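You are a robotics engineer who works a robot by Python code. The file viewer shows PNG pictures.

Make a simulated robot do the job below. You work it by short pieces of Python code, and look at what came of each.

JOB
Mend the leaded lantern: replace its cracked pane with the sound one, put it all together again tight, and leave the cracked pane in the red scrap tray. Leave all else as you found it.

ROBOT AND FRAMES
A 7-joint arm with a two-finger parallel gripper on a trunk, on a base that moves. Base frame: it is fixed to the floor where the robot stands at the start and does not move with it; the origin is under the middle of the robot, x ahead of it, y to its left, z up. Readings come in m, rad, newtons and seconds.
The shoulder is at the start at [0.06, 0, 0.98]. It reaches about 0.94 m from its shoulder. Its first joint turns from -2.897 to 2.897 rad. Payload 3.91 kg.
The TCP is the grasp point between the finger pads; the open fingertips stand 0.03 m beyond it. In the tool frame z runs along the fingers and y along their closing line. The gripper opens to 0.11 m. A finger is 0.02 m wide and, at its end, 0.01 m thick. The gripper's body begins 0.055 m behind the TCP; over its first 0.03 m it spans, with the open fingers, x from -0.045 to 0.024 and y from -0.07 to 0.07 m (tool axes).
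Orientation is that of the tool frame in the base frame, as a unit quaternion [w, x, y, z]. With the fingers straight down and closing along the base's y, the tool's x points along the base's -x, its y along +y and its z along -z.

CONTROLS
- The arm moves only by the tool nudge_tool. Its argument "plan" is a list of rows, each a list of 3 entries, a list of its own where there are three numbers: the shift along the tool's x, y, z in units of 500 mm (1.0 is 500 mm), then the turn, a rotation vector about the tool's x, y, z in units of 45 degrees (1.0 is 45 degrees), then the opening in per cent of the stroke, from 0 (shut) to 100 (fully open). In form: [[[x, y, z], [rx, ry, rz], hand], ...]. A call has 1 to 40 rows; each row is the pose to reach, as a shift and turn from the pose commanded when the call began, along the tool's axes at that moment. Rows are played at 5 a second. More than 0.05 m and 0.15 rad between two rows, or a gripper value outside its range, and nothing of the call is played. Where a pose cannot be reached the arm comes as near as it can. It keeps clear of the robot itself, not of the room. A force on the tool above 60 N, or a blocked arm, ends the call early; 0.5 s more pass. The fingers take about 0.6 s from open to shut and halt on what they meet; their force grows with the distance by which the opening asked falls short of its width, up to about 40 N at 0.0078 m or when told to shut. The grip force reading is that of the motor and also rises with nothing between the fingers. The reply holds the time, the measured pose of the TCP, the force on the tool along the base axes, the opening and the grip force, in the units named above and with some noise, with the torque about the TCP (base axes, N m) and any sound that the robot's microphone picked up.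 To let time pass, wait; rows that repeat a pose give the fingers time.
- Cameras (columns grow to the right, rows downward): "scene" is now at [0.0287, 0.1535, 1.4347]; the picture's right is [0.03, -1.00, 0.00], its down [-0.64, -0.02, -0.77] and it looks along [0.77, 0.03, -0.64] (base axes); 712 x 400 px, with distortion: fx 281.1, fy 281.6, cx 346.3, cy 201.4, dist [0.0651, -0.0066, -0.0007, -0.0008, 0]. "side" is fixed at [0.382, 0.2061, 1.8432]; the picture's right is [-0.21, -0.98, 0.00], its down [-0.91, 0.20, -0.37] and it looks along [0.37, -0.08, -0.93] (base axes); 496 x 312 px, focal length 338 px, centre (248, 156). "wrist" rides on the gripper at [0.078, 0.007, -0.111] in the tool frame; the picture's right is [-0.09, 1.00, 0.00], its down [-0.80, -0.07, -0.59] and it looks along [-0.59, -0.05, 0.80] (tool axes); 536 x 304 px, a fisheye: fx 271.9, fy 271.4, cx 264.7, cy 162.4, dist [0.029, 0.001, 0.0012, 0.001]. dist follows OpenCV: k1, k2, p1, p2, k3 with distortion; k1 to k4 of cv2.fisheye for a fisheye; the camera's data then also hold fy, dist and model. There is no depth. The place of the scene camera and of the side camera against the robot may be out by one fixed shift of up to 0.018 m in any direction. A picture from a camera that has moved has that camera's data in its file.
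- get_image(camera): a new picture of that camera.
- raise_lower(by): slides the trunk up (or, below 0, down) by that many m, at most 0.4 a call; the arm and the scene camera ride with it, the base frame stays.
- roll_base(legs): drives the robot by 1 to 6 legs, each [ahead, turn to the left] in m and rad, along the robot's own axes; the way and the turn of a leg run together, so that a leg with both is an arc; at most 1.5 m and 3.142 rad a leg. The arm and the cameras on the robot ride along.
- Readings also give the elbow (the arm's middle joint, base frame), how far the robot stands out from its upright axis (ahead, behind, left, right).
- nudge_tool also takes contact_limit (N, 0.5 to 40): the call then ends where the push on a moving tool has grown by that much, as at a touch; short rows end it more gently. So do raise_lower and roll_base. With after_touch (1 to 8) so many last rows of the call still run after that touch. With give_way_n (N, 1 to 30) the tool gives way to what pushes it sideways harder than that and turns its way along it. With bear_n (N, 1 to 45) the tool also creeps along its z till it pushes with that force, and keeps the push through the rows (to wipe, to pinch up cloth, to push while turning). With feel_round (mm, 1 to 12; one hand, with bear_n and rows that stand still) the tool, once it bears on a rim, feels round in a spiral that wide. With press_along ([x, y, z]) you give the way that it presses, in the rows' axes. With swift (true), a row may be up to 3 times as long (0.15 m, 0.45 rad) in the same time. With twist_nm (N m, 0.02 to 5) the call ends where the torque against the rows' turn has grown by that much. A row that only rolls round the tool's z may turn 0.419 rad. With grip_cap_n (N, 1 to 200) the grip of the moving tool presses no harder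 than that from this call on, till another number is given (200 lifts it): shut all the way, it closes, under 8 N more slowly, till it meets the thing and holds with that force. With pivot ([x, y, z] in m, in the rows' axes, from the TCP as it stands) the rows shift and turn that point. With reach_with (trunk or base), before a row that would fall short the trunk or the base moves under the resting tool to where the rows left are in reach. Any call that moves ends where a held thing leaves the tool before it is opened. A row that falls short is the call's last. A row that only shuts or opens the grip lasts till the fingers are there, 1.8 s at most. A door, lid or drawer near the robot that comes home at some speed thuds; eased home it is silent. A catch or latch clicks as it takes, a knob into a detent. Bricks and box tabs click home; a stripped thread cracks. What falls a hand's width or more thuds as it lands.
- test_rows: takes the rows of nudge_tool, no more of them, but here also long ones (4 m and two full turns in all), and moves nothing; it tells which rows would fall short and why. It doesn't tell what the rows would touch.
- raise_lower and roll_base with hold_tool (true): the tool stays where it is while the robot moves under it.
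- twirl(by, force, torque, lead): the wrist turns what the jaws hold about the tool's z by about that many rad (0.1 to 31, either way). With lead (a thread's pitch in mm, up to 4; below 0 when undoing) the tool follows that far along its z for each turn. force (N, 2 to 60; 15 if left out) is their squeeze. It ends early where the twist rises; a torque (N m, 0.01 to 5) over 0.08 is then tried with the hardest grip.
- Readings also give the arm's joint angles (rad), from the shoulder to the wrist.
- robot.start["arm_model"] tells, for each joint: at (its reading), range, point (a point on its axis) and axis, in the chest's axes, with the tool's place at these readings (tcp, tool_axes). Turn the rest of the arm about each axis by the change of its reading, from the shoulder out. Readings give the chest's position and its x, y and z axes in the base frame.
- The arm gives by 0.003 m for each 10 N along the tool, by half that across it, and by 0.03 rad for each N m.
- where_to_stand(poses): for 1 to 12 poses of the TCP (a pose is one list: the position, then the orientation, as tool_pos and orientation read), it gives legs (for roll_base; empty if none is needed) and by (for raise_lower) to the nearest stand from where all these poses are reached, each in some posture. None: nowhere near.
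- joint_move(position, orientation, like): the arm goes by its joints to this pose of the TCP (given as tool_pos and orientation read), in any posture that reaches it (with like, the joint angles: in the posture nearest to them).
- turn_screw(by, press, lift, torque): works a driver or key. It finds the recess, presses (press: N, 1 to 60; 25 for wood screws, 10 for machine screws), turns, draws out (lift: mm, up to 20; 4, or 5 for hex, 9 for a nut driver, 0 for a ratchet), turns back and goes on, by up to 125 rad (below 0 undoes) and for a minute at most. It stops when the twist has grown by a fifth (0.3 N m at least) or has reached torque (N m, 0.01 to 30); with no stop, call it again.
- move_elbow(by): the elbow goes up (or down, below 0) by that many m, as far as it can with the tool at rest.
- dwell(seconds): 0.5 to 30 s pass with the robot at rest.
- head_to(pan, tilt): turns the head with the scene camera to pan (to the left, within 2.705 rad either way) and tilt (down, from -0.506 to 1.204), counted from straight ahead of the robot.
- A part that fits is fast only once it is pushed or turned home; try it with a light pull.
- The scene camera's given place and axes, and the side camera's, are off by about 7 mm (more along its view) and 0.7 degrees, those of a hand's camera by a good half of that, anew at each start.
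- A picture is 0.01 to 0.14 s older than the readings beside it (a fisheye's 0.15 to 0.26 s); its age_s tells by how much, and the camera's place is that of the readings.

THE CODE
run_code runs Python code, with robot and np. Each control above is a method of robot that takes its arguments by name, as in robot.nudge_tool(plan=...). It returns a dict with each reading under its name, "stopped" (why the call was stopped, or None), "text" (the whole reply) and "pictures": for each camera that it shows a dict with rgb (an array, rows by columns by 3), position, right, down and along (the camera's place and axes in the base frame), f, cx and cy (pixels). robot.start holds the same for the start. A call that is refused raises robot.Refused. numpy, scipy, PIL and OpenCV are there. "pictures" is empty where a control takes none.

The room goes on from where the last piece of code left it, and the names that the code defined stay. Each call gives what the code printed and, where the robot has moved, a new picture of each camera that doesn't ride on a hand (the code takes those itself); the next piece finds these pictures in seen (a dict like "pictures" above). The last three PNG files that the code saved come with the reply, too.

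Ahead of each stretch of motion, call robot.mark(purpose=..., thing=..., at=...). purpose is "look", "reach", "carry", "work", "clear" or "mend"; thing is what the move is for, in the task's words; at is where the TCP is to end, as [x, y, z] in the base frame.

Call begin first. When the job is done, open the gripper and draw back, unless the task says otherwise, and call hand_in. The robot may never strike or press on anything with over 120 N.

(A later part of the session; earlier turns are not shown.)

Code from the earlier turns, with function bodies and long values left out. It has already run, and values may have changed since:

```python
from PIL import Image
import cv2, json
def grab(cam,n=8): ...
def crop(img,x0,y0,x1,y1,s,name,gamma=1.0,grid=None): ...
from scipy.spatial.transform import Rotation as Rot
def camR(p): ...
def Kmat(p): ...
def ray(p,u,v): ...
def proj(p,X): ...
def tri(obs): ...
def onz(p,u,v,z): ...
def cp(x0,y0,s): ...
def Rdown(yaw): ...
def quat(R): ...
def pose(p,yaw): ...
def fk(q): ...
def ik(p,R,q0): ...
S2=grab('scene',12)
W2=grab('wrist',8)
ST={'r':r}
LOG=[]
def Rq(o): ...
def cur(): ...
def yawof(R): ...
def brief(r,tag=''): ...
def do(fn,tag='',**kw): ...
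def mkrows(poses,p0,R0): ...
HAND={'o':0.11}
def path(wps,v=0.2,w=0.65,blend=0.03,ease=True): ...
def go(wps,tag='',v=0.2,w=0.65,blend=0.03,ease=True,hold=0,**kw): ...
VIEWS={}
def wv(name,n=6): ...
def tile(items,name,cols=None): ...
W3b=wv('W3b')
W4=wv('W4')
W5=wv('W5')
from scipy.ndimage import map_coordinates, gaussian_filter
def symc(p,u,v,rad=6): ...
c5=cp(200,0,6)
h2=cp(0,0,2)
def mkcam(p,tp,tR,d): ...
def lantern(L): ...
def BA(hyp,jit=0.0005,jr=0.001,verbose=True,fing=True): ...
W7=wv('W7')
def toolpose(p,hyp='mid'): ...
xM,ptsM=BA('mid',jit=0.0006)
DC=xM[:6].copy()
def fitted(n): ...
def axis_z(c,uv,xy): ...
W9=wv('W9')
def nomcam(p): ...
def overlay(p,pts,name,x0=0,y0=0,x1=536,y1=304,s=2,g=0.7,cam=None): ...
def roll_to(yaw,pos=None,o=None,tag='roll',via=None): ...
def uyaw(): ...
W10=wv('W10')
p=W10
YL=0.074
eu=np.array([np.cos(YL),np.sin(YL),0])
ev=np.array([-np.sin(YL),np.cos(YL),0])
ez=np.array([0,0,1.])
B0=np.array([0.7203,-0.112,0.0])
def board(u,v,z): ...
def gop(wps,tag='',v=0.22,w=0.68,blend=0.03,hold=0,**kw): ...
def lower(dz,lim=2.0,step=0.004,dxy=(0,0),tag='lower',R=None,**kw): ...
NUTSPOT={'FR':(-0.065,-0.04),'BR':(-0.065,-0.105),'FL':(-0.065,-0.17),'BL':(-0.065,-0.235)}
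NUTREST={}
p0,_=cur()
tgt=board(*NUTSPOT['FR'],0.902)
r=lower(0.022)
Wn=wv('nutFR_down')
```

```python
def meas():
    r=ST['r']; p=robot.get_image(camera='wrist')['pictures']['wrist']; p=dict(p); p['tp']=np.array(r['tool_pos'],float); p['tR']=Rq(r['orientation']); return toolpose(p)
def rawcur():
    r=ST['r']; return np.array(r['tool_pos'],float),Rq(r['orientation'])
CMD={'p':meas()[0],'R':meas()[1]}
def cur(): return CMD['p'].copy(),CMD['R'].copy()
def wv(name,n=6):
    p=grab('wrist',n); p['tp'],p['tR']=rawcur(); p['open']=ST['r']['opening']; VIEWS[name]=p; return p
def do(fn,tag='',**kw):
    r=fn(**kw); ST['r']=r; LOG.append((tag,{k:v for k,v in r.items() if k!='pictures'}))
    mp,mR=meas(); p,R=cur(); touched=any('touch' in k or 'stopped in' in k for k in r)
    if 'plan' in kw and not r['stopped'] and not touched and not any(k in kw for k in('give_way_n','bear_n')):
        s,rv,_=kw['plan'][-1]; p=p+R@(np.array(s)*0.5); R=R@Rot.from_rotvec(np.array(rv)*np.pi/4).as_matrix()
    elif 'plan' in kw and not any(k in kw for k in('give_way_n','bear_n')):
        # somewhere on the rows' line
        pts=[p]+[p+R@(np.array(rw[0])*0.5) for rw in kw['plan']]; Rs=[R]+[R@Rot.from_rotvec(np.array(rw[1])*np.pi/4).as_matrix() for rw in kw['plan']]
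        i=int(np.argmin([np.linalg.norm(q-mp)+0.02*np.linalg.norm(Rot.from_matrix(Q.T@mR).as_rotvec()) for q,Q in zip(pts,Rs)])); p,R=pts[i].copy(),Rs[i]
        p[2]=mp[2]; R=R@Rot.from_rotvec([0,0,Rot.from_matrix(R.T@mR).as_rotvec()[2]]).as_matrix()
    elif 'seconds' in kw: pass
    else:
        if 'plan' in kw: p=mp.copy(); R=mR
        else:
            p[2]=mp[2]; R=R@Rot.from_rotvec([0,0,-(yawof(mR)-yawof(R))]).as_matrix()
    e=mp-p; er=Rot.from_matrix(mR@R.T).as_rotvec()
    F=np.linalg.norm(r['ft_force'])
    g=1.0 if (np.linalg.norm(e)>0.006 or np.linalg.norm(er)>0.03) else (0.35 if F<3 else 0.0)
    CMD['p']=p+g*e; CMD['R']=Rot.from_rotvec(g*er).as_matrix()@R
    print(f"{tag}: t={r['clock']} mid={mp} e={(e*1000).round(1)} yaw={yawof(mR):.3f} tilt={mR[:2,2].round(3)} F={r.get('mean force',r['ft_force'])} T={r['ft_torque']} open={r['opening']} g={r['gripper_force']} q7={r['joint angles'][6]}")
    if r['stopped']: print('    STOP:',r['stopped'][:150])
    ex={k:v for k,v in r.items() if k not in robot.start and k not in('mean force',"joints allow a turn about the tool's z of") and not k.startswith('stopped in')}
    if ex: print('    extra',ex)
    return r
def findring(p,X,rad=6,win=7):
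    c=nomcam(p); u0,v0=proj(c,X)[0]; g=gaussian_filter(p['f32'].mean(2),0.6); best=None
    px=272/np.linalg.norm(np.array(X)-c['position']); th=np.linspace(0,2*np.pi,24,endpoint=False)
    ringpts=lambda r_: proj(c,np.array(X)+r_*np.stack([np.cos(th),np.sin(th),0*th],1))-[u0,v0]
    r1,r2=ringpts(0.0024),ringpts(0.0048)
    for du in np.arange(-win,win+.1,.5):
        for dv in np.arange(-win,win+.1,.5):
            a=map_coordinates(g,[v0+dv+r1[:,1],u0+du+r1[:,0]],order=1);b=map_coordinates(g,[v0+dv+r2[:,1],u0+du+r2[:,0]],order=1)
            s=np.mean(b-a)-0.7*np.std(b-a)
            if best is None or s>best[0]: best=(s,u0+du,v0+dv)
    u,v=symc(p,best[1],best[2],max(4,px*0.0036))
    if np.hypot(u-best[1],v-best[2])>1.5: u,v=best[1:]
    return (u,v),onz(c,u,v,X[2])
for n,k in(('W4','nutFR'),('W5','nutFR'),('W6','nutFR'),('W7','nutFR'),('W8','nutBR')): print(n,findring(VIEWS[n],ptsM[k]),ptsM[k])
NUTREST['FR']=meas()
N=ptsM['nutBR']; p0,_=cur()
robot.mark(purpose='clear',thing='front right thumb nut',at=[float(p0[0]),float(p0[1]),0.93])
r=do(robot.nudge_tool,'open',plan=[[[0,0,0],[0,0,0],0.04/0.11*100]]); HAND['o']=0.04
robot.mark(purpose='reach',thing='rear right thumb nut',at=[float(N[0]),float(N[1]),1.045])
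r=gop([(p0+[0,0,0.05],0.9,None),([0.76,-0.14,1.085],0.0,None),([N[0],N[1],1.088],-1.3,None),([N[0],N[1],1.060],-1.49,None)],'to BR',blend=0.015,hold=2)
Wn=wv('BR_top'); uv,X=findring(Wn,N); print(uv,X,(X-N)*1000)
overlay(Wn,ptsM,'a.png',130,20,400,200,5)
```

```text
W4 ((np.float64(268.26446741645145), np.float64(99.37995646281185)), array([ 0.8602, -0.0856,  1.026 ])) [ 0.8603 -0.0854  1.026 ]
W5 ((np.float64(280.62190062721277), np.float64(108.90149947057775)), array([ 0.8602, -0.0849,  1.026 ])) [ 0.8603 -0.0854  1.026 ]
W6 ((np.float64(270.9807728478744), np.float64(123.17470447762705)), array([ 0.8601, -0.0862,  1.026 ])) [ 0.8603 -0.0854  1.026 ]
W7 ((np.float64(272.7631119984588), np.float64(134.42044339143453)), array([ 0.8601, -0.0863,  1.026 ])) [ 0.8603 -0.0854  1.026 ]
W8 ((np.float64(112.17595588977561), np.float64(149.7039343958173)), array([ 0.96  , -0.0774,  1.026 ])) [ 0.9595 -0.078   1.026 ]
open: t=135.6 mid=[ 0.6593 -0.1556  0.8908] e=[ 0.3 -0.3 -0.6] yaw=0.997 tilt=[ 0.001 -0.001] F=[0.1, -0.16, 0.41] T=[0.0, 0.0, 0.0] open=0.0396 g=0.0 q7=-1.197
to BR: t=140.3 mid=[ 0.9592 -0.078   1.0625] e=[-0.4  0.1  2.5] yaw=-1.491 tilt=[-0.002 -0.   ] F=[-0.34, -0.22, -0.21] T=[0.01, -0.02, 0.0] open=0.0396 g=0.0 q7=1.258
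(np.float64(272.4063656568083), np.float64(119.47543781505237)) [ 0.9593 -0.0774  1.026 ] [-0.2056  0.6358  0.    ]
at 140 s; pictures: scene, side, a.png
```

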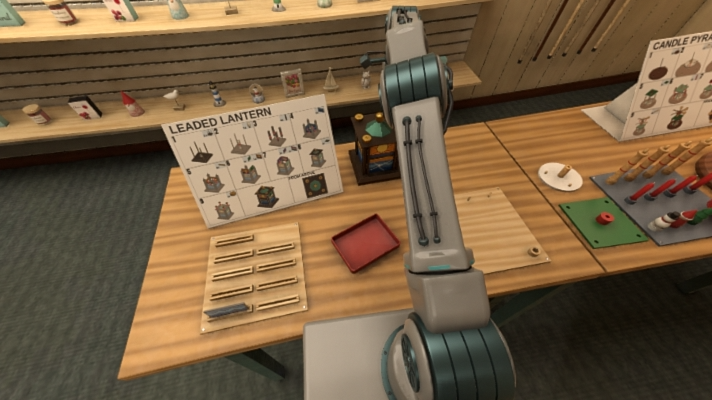

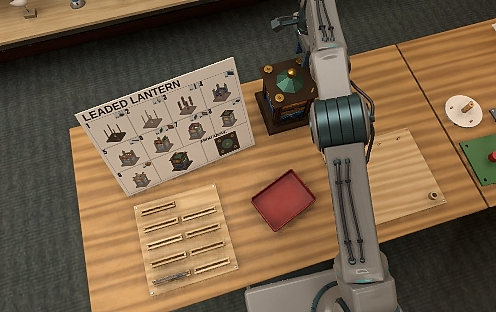

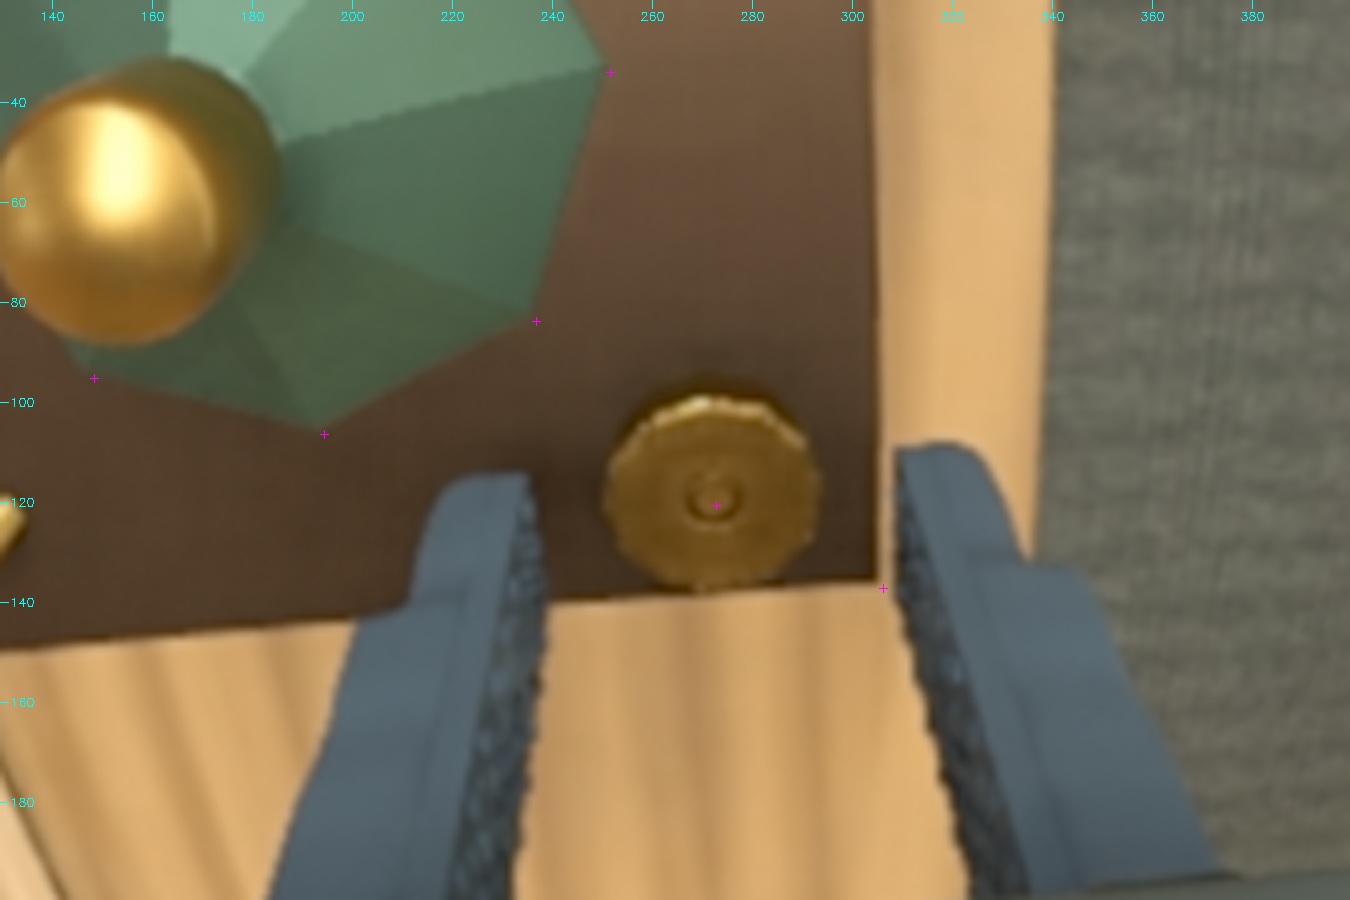

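```python
NUTXY={'FR':np.array([0.8602,-0.0856]),'BR':(X[:2]+N[:2])/2}
def undo(k,first=True):
    for i in range(4):
        r=do(robot.twirl,'twirl '+k,by=-31,force=15,lead=-1.0,**({'torque':0.6} if first and i==0 else {}))
        if r['stopped'] or r['opening']<0.03: break
    return r
r=gop([([*NUTXY['BR'],1.0455],-2.7,0.036)],'down BR',v=0.05)
robot.mark(purpose='work',thing='rear right thumb nut: unscrew',at=[*map(float,NUTXY['BR']),1.052])
r=undo('BR')
Wn=wv('BR_off'); overlay(Wn,ptsM,'a.png',130,20,400,200,5)
```

```text
down BR: t=142.9 mid=[ 0.9596 -0.0785  1.0457] e=[ 0.2 -0.8  0.2] yaw=-2.704 tilt=[0.002 0.002] F=[0.3, -0.3, -0.3] T=[-0.01, 0.01, 0.0] open=0.0367 g=0.1 q7=2.395
twirl BR: t=208.1 mid=[ 0.9593 -0.0762  1.0491] e=[-0.2  1.8  0. ] yaw=2.729 tilt=[-0.018 -0.003] F=[-0.11, -0.15, 0.06] T=[0.01, 0.03, 0.0] open=0.0374 g=0.0 q7=-2.679
    extra {'fingers rolled': -17.977, 'strokes': 6}
twirl BR: t=251.1 mid=[ 0.9603 -0.0766  1.0575] e=[0.9 0.7 0. ] yaw=2.736 tilt=[-0.017 -0.006] F=[0.1, 0.7, -0.1] T=[-0.01, 0.03, -0.02] open=0.0235 g=12.1 q7=-2.693
    STOP: it has come off its thread and is still held
    extra {'fingers rolled': -9.425, 'strokes': 4}
at 251 s; pictures: scene, side, a.png
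```

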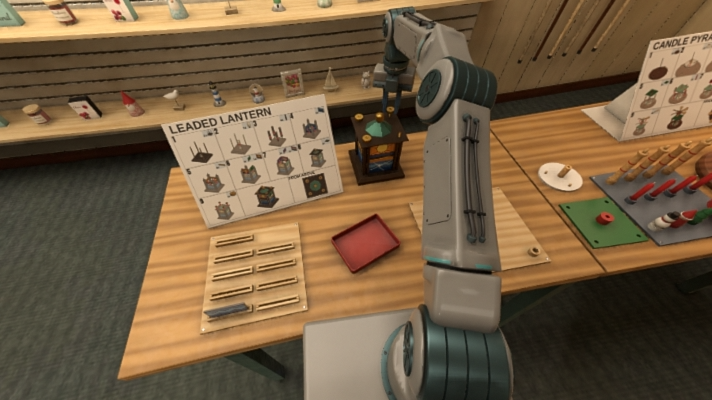

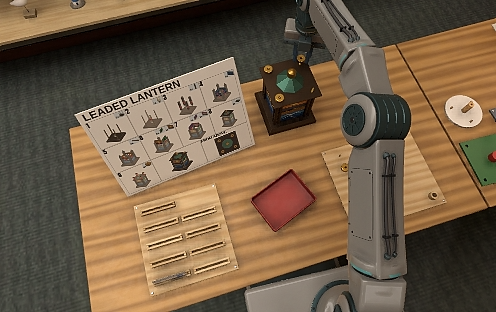

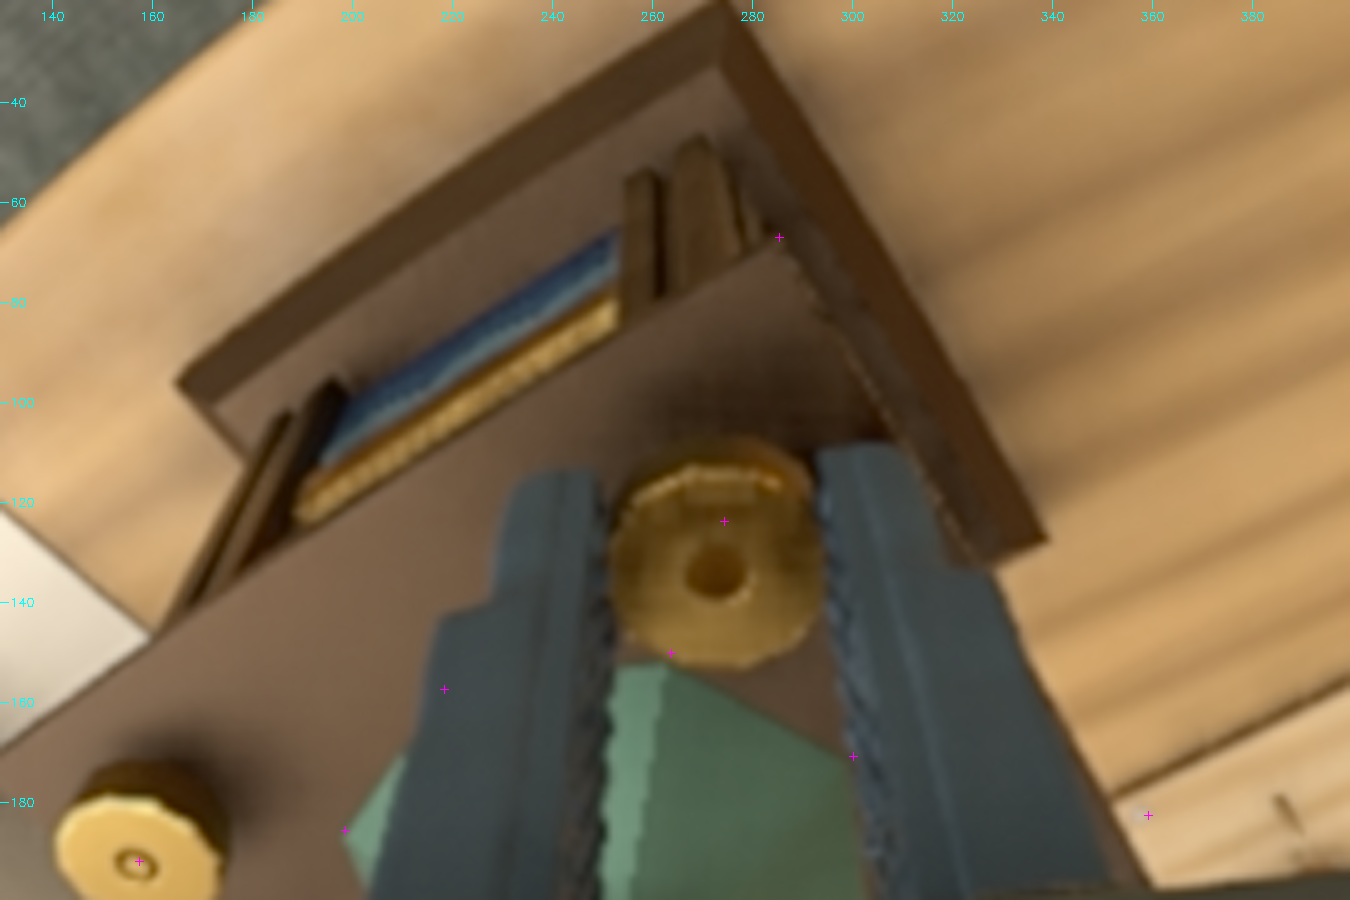

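```python
def park(k,vias):
    HAND['o']=0.0
    p0,_=cur(); tgt=board(*NUTSPOT[k],0.900)
    robot.mark(purpose='carry',thing=NAMES[k]+' thumb nut to the parts board',at=[float(tgt[0]),float(tgt[1]),0.89])
    r=gop([(p0+[0,0,0.026],None,0)]+vias+[(tgt+[0,0,0.04],1.0,0),(tgt,0.9,0)],'carry '+k,blend=0.012,grip_cap_n=20)
    assert not r['stopped'] and r['opening']>0.02
    r=lower(0.02,tag='set '+k); NUTREST[k]=meas(); wv('down'+k)
    return r
def fetch_next(k,vias,yaw):
    N=ptsM['nut'+k]; p0,_=cur()
    robot.mark(purpose='clear',thing='thumb nut on the parts board',at=[float(p0[0]),float(p0[1]),0.93])
    r=do(robot.nudge_tool,'open',plan=[[[0,0,0],[0,0,0],0.04/0.11*100]]); HAND['o']=0.04
    robot.mark(purpose='reach',thing=NAMES[k]+' thumb nut',at=[float(N[0]),float(N[1]),1.045])
    r=gop([(p0+[0,0,0.05],0.7,None)]+vias+[([N[0],N[1],1.088],yaw+0.2,None),([N[0],N[1],1.059],yaw,0.038)],'to '+k,blend=0.015,hold=2)
    Wn=wv(k+'_top'); uv,X=findring(Wn,N); print(uv,X,(X-N)*1000); NUTXY[k]=(X[:2]+N[:2])/2
    overlay(Wn,ptsM,'a.png'); return Wn
NAMES={'FR':'front right','BR':'rear right','FL':'front left','BL':'rear left'}
r=park('BR',[([0.80,-0.18,1.075],1.8,0)])
assert r['stopped']
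Wn=fetch_next('FL',[([0.74,-0.11,1.07],-0.7,None)],-2.2)
```

```text
carry BR: t=255.0 mid=[ 0.6631 -0.2238  0.9005] e=[-0.1 -2.3  0.5] yaw=0.899 tilt=[-0.009 -0.008] F=[-0.4, -0.1, -0.4] T=[-0.01, 0.02, 0.02] open=0.0231 g=19.4 q7=-1.37
set BR: t=256.2 mid=[ 0.6623 -0.224   0.8934] e=[-0.9 -1.6  0. ] yaw=0.900 tilt=[-0.007 -0.008] F=[0.1, 0.2, 0.4] T=[0.01, 0.0, 0.0] open=0.0231 g=18.6 q7=-1.37
    STOP: stopped in row 4: the force on the tool changed by as much as was asked; the commanded pose now lies on the row's line, as far along as the tool got
open: t=256.9 mid=[ 0.6653 -0.2244  0.8929] e=[ 2.4 -1.5 -0.4] yaw=0.901 tilt=[-0.008 -0.001] F=[0.17, -0.03, 0.47] T=[0.01, -0.01, 0.0] open=0.0404 g=0.0 q7=-1.377
to FL: t=262.3 mid=[0.8529 0.0148 1.0584] e=[-0.   0.9 -0.6] yaw=-2.197 tilt=[ 0.004 -0.004] F=[-0.15, -0.33, 0.28] T=[0.01, -0.02, -0.03] open=0.0381 g=0.0 q7=1.887
(np.float64(272.2572920727767), np.float64(125.15760663340208)) [0.8523 0.0138 1.026 ] [-0.5848 -0.0826  0.    ]
at 262 s; pictures: scene, side, a.png
```

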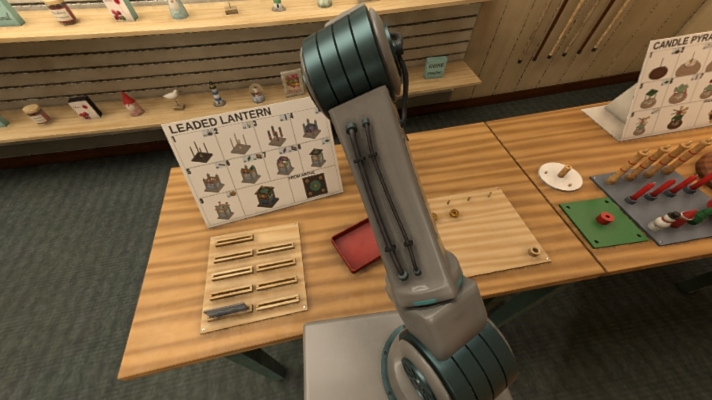

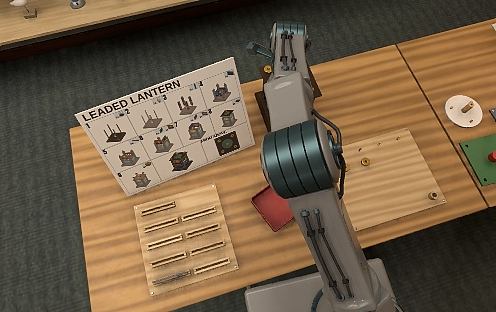

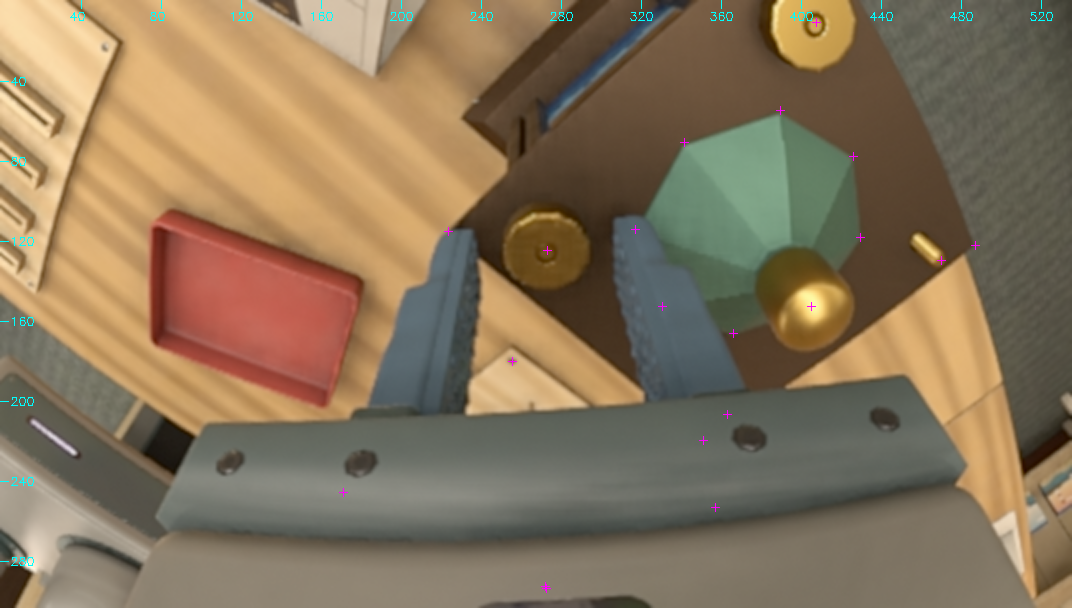

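```python
_do=do
def do(fn,tag='',**kw):
    r=_do(fn,tag,**kw)
    if 'fingers rolled' in r:
        mp,mR=meas(); CMD['p']=0.25*CMD['p']+0.75*mp; CMD['R']=mR
    return r
r=gop([([*NUTXY['FL'],1.0457],-2.75,0.035)],'down FL',v=0.04)
robot.mark(purpose='work',thing='front left thumb nut: unscrew',at=[*map(float,NUTXY['FL']),1.052])
r=undo('FL')
Wn=wv('FL_off'); overlay(Wn,ptsM,'a.png')
```

```text
down FL: t=264.2 mid=[0.8521 0.0144 1.0468] e=[-0.5  0.6  1.1] yaw=-2.752 tilt=[ 0.002 -0.   ] F=[-0.6, 0.4, -0.4] T=[0.03, 0.0, -0.02] open=0.0358 g=0.1 q7=2.367
twirl FL: t=327.8 mid=[0.8524 0.016  1.0499] e=[0. 2. 0.] yaw=2.665 tilt=[ 0.003 -0.013] F=[-0.25, -0.12, 0.26] T=[0.03, 0.0, 0.02] open=0.0376 g=0.1 q7=-2.327
    extra {'fingers rolled': -17.977, 'strokes': 6}
twirl FL: t=370.4 mid=[0.8524 0.0146 1.0561] e=[-0.  -1.1  0. ] yaw=-2.907 tilt=[ 0.001 -0.007] F=[-0.5, 0.0, -1.4] T=[0.01, 0.0, -0.02] open=0.0236 g=12.3 q7=-2.958
    STOP: it has come off its thread and is still held
    extra {'fingers rolled': -10.123, 'strokes': 4}
at 370 s; pictures: scene, side, a.png
```

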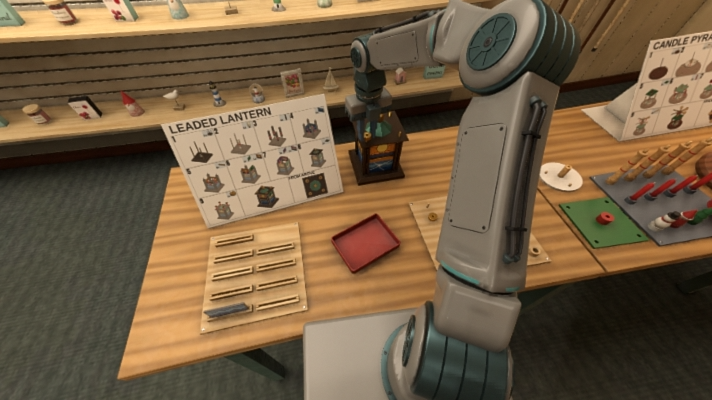

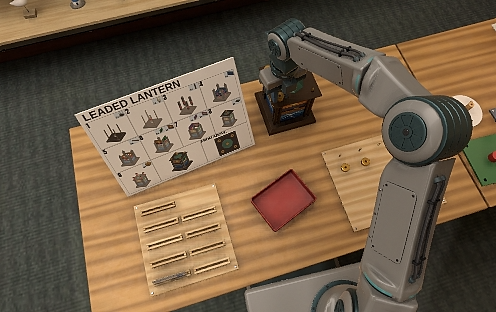

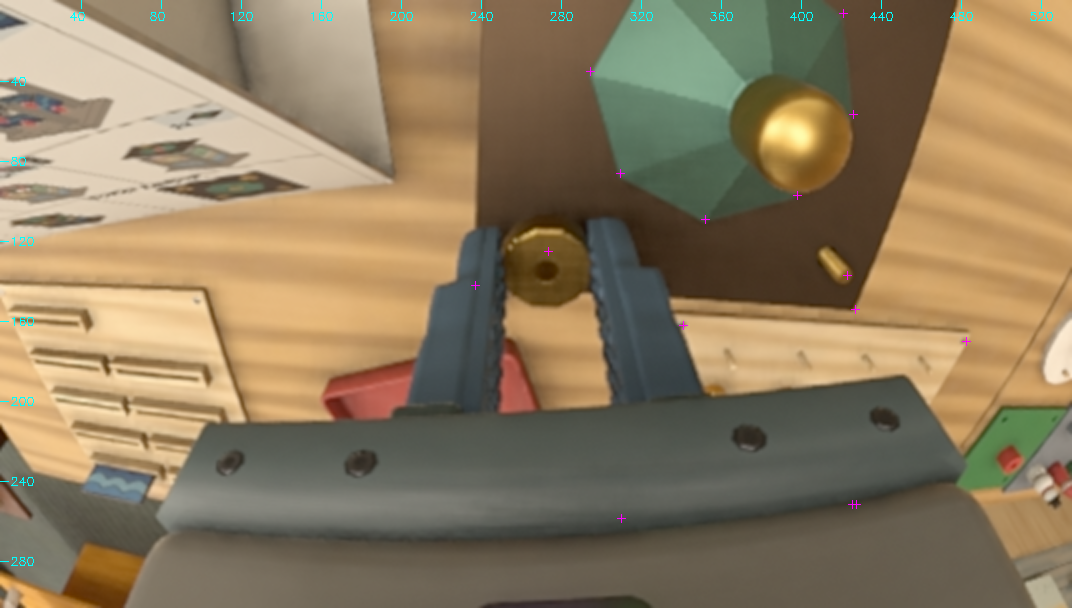

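```python
c9=nomcam(W9); o,d=ray(c9,32,27); print('apex ray',[ (o+d*(y-o[1])/d[1]).round(3) for y in(0.10,0.11,0.12,0.13)])
cF=nomcam(Wn); print('sheet foot',onz(cF,196,90,0.851), tri([(cF,196,90.5),(nomcam(W4),397.5,14.5)]))
c=nomcam(VIEWS['BR_top']);
print('knob',tri([(nomcam(W5),*c5(1045,277)),(nomcam(W7),*c5(1210,340)),(nomcam(W9),30+508/5,453/5),(cF,*h2(803,147))]))
r=park('FL',[([0.76,-0.08,1.075],2.2,0)])
assert r['stopped']
```

```text
apex ray [array([0.951, 0.1  , 0.966]), array([0.952, 0.11 , 0.956]), array([0.952, 0.12 , 0.945]), array([0.953, 0.13 , 0.935])]
sheet foot [0.7974 0.0951 0.851 ] (array([0.7993, 0.0934, 0.8566]), [0.6, 0.6])
knob (array([ 0.9053, -0.0318,  1.0602]), [0.5, 0.5, 0.5, 1.0])
carry FL: t=375.1 mid=[ 0.6687 -0.2859  0.9005] e=[0.7 0.5 0.5] yaw=0.899 tilt=[-0.005  0.001] F=[0.3, -0.2, -0.6] T=[-0.02, -0.03, 0.03] open=0.0229 g=19.2 q7=-1.412
set FL: t=376.3 mid=[ 0.6683 -0.2868  0.893 ] e=[ 0.  -0.6  0. ] yaw=0.901 tilt=[-0.003 -0.   ] F=[0.0, 0.3, 1.0] T=[-0.05, -0.01, -0.03] open=0.0229 g=19.2 q7=-1.412
    STOP: stopped in row 4: the force on the tool changed by as much as was asked; the commanded pose now lies on the row's line, as far along as the tool got
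at 376 s; pictures: scene, side
```

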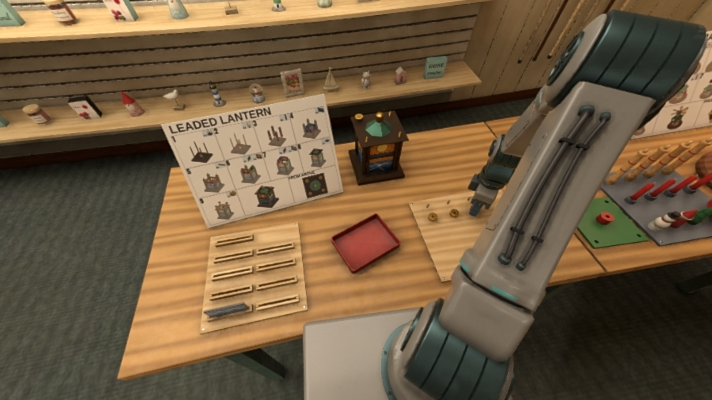

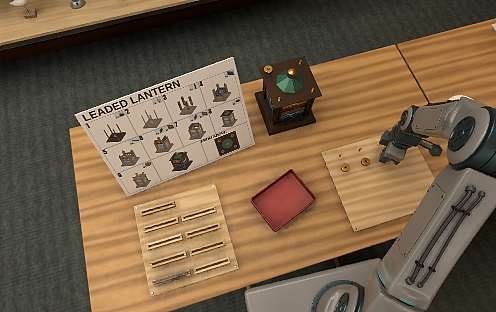

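```python
tp,tR=W2['tp'],W2['tR']
pts={'lens':[0.078,0.007,-0.111],'tipL':[0,0.06,0.03],'tipR':[0,-0.06,0.03],'b1':[0.024,0.07,-0.055],'b2':[0.024,-0.07,-0.055],'low':[0.09,0.007,-0.085],'low2':[0.11,0.007,-0.085]}
pp={k:tp+tR@np.array(v) for k,v in pts.items()}
for k,v in pp.items(): print(k,proj(S2,v))
overlay(S2,pp,'a.png',420,0,620,130,6,0.6,cam=S2)
```

```text
lens [[545.6391  48.9982]]
tipL [[435.2666 122.5035]]
tipR [[508.318 115.63 ]]
b1 [[450.468   79.7033]]
b2 [[555.6266  69.8067]]
low [[537.2681  79.9086]]
low2 [[547.4548  90.1062]]
at 376 s; pictures: a.png
```

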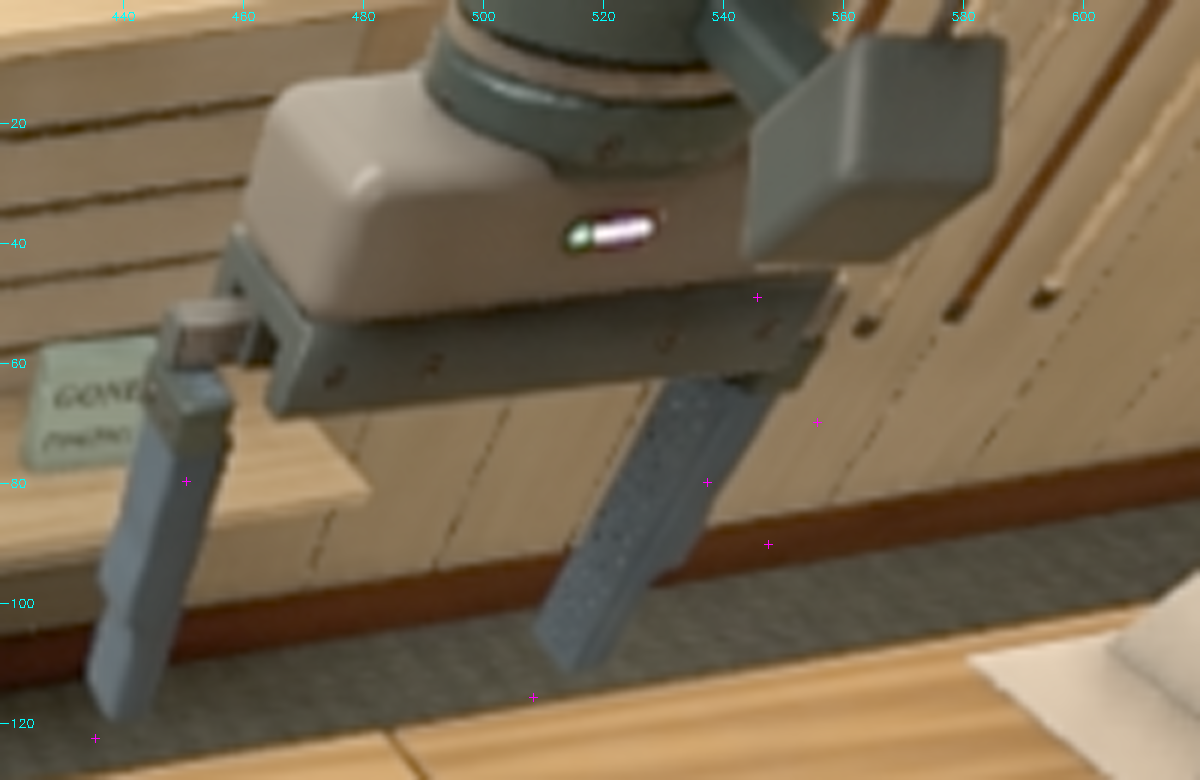

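```python
Wn=fetch_next('BL',[([0.76,-0.14,1.09],-0.6,None),([0.88,0.0,1.115],-1.7,None),([0.952,0.021,1.11],-2.1,None)],-2.5)
```

```text
open: t=376.9 mid=[ 0.6672 -0.2863  0.8919] e=[-1.1  0.1 -1.1] yaw=0.901 tilt=[-0.005 -0.   ] F=[0.22, 0.19, 0.12] T=[-0.02, 0.04, -0.02] open=0.0405 g=0.0 q7=-1.414
to BL: t=383.3 mid=[0.952  0.0208 1.0598] e=[-0.1 -0.5  0.8] yaw=-2.501 tilt=[ 0.005 -0.001] F=[0.02, 0.06, -0.16] T=[-0.01, 0.02, 0.05] open=0.0384 g=0.1 q7=2.323
(np.float64(269.5568520598505), np.float64(122.34697292738346)) [0.9514 0.0221 1.026 ] [-0.7251  0.8285  0.    ]
at 383 s; pictures: scene, side, a.png
```

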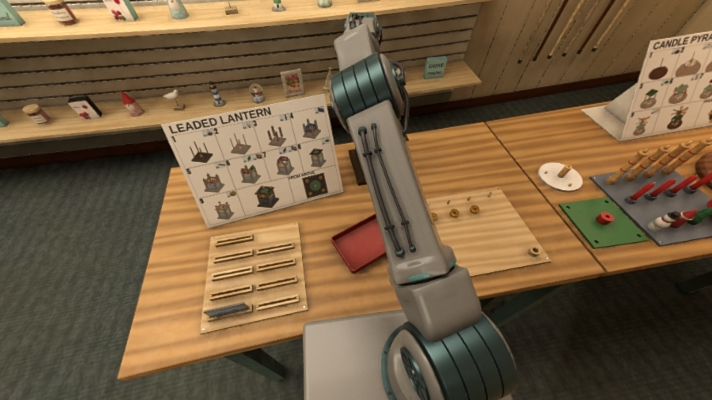

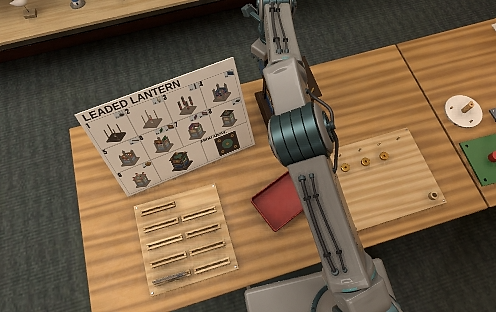

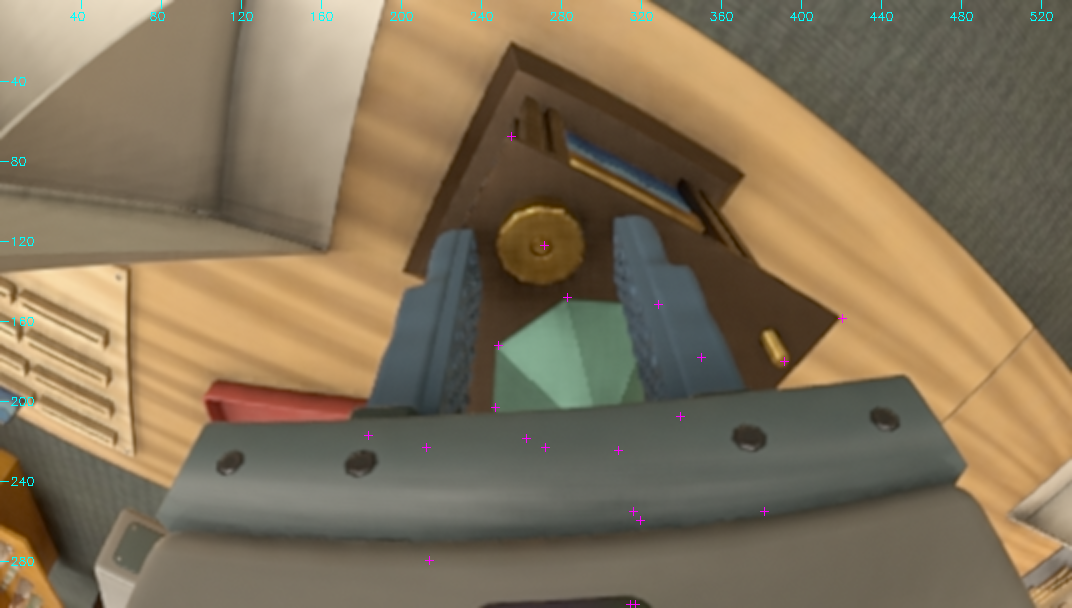

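```python
r=gop([([*NUTXY['BL'],1.0455],-2.7,0.035)],'down BL',v=0.04)
robot.mark(purpose='work',thing='rear left thumb nut: unscrew',at=[*map(float,NUTXY['BL']),1.052])
r=undo('BL')
Wn=wv('BL_off'); overlay(Wn,ptsM,'a.png')
```

```text
down BL: t=384.5 mid=[0.952  0.0216 1.0449] e=[ 0.2 -0.  -0.6] yaw=-2.701 tilt=[ 0.003 -0.003] F=[0.1, 0.3, 0.4] T=[0.02, 0.02, -0.01] open=0.0353 g=0.2 q7=2.506
twirl BL: t=449.0 mid=[0.9519 0.0216 1.0469] e=[ 0.1 -0.1  0. ] yaw=2.721 tilt=[ 0.009 -0.001] F=[-0.03, 0.14, 0.0] T=[-0.01, 0.0, -0.01] open=0.0375 g=0.0 q7=-2.494
    extra {'fingers rolled': -17.977, 'strokes': 6}
twirl BL: t=492.1 mid=[0.9512 0.0229 1.055 ] e=[-0.8  1.3  0. ] yaw=2.891 tilt=[ 0.    -0.002] F=[0.0, 0.1, -0.3] T=[0.02, -0.01, 0.02] open=0.0236 g=12.2 q7=-2.653
    STOP: it has come off its thread and is still held
    extra {'fingers rolled': -9.599, 'strokes': 4}
at 492 s; pictures: scene, side, a.png
```

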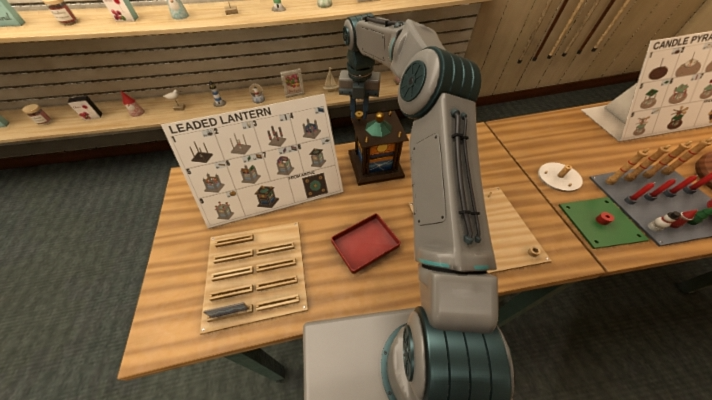

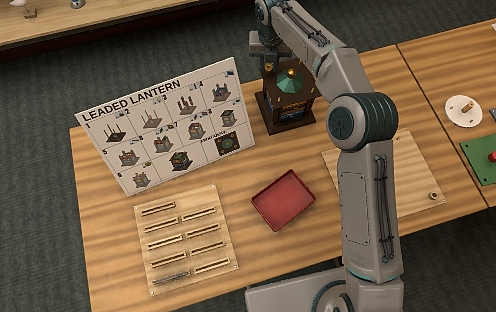

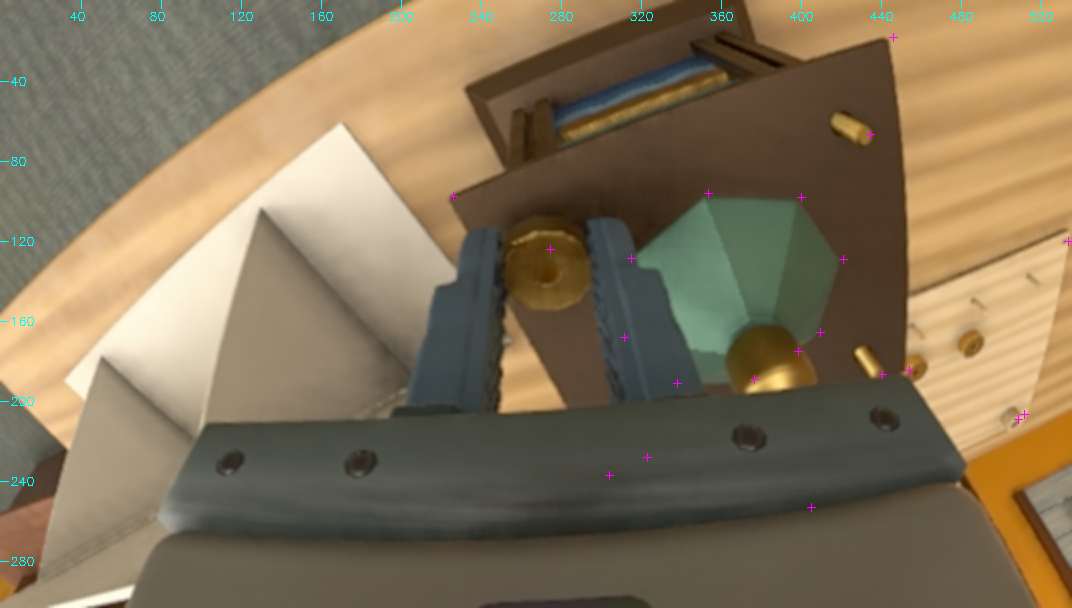

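```python
r=park('BL',[([0.945,0.015,1.112],2.7,0),([0.80,-0.13,1.10],1.9,0)])
assert r['stopped']
LC=np.array([0.9060,-0.0320,0])
def lan(u,v,z): return LC+u*eu+v*ev+z*ez
def wires(p,polys,name,x0=0,y0=0,x1=536,y1=304,s=2,g=0.7,cam=None,cols=None):
    c=cam or nomcam(p); crop(p['f32'],x0,y0,x1,y1,s,name,g,10 if s>=5 else (20 if s>2 else 40)); a=np.array(Image.open(name))
    for i,P in enumerate(polys):
        P=np.array(P); Q=np.concatenate([np.linspace(P[k],P[k+1],8) for k in range(len(P)-1)])
        uv=(proj(c,Q)-[x0,y0]+.5)*s
        cv2.polylines(a,[np.round(uv*16).astype(np.int32)],False,(cols[i] if cols else (255,0,255)),1,cv2.LINE_AA,4)
    Image.fromarray(a).save(name)
def circ(C,r_): return [np.array(C)+r_*np.array([np.cos(t),np.sin(t),0]) for t in np.linspace(0,2*np.pi,25)]
pl=[circ(lan(0,0,z),0.011) for z in(1.036,1.058)]+[[lan(0,0,1.036),lan(0,0,1.066)]]
wires(W9,pl,'a.png',90,30,200,130,9)
wires(W3b,pl,'b.png',275,150,345,210,12)
```

```text
carry BL: t=496.3 mid=[ 0.6747 -0.3522  0.8999] e=[ 1.9 -1.  -0.1] yaw=0.900 tilt=[-0.002  0.001] F=[0.4, 0.1, 0.1] T=[0.02, 0.01, 0.01] open=0.0234 g=19.3 q7=-1.574
set BL: t=497.6 mid=[ 0.6732 -0.352   0.8904] e=[-0.3 -0.5  0. ] yaw=0.901 tilt=[-0.001  0.002] F=[0.0, -0.5, 0.9] T=[0.03, -0.02, 0.01] open=0.0234 g=19.5 q7=-1.574
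    STOP: stopped in row 4: the force on the tool changed by as much as was asked; the commanded pose now lies on the row's line, as far along as the tool got
at 498 s; pictures: scene, side, a.png, b.png
```

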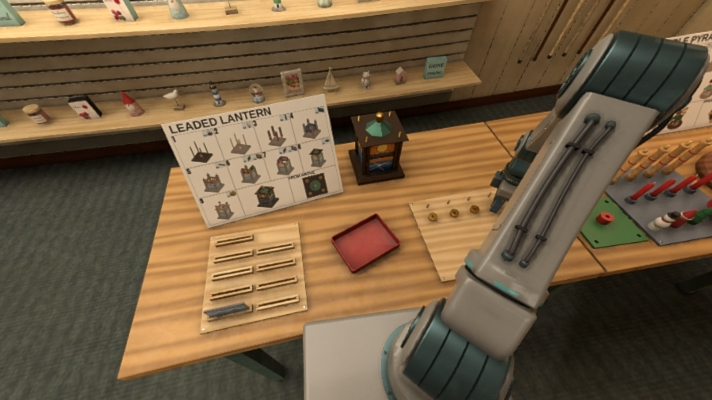

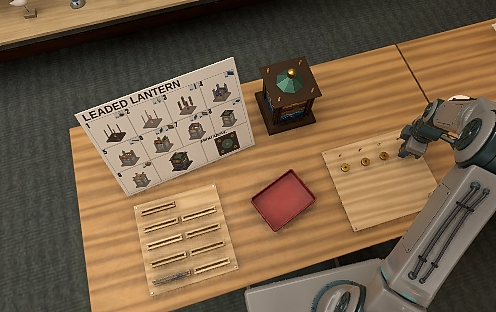

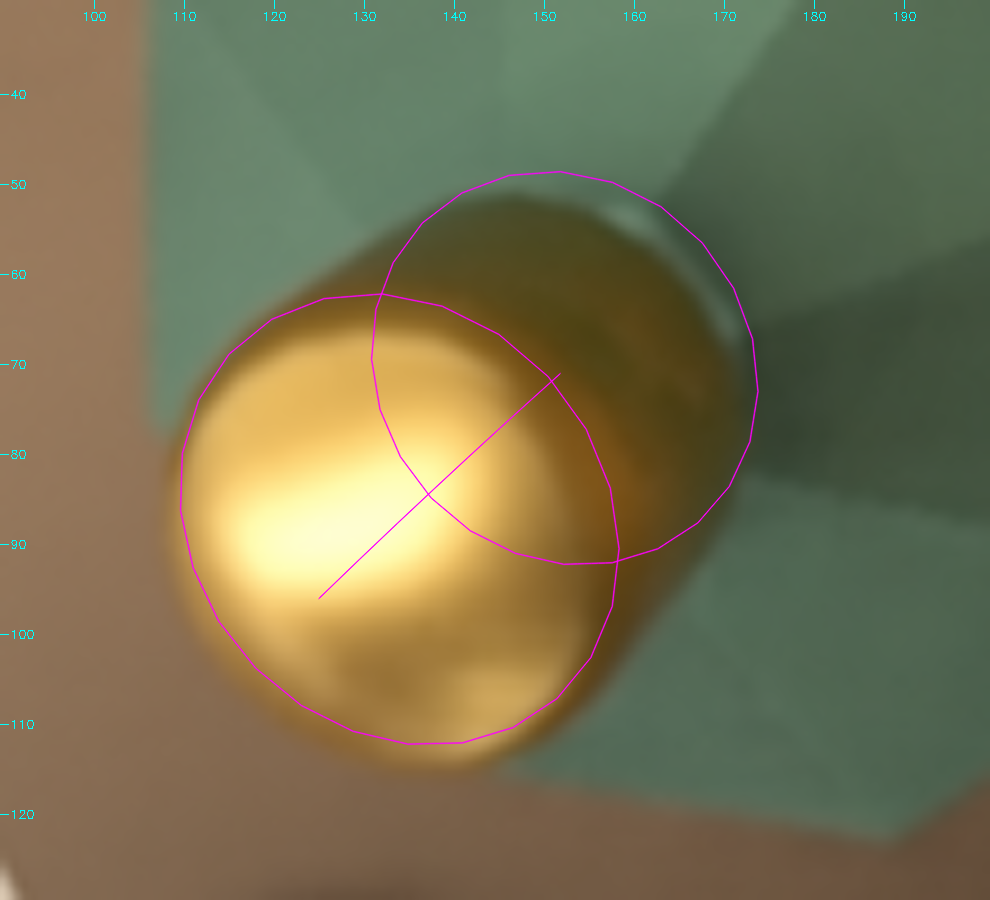

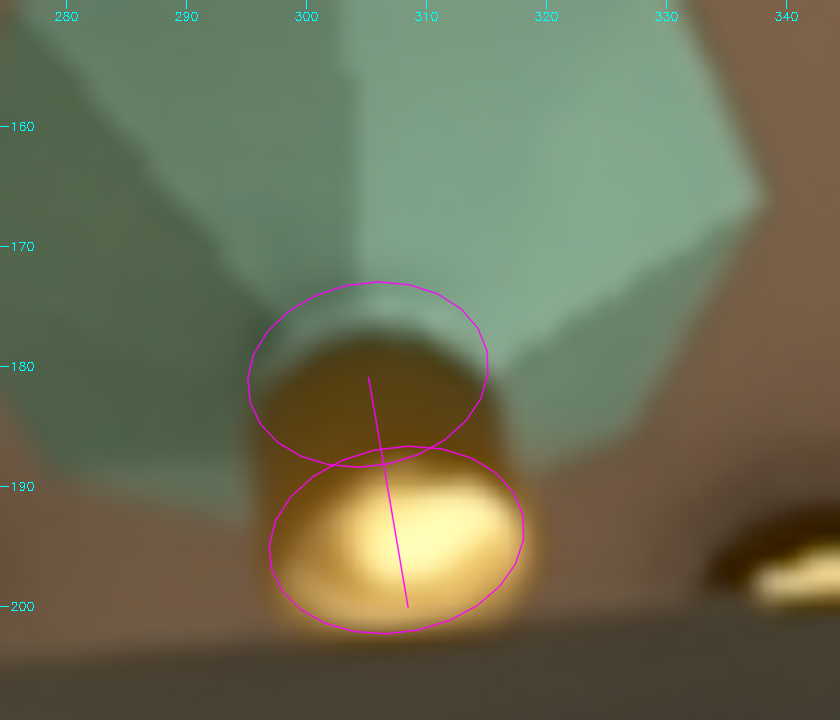

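```python
p0,_=cur()
robot.mark(purpose='clear',thing='thumb nut on the parts board',at=[float(p0[0]),float(p0[1]),0.93])
r=do(robot.nudge_tool,'open',plan=[[[0,0,0],[0,0,0],0.04/0.11*100]]); HAND['o']=0.04
robot.mark(purpose='reach',thing='roof of the lantern, by its knob',at=[0.906,-0.032,1.073])
r=gop([(p0+[0,0,0.05],0.8,None),([0.78,-0.17,1.10],0.35,0.046),(lan(0,0,1.12),YL,None),(lan(0,0,1.073),YL,0.042)],'to knob',blend=0.015,hold=2)
Wk=wv('knob_pre'); overlay(Wk,ptsM,'a.png',100,20,440,210,4)
```

```text
open: t=498.2 mid=[ 0.6732 -0.3521  0.8903] e=[-0.2 -0.4 -0.1] yaw=0.901 tilt=[-0.002  0.002] F=[0.04, -0.19, 0.29] T=[0.01, -0.02, -0.01] open=0.0407 g=0.1 q7=-1.574
to knob: t=502.2 mid=[ 0.9062 -0.0329  1.0716] e=[ 0.2 -0.9 -1.4] yaw=0.074 tilt=[0. 0.] F=[0.2, 0.01, 0.02] T=[0.0, -0.01, -0.01] open=0.0422 g=0.1 q7=-0.157
at 502 s; pictures: scene, side, a.png
```

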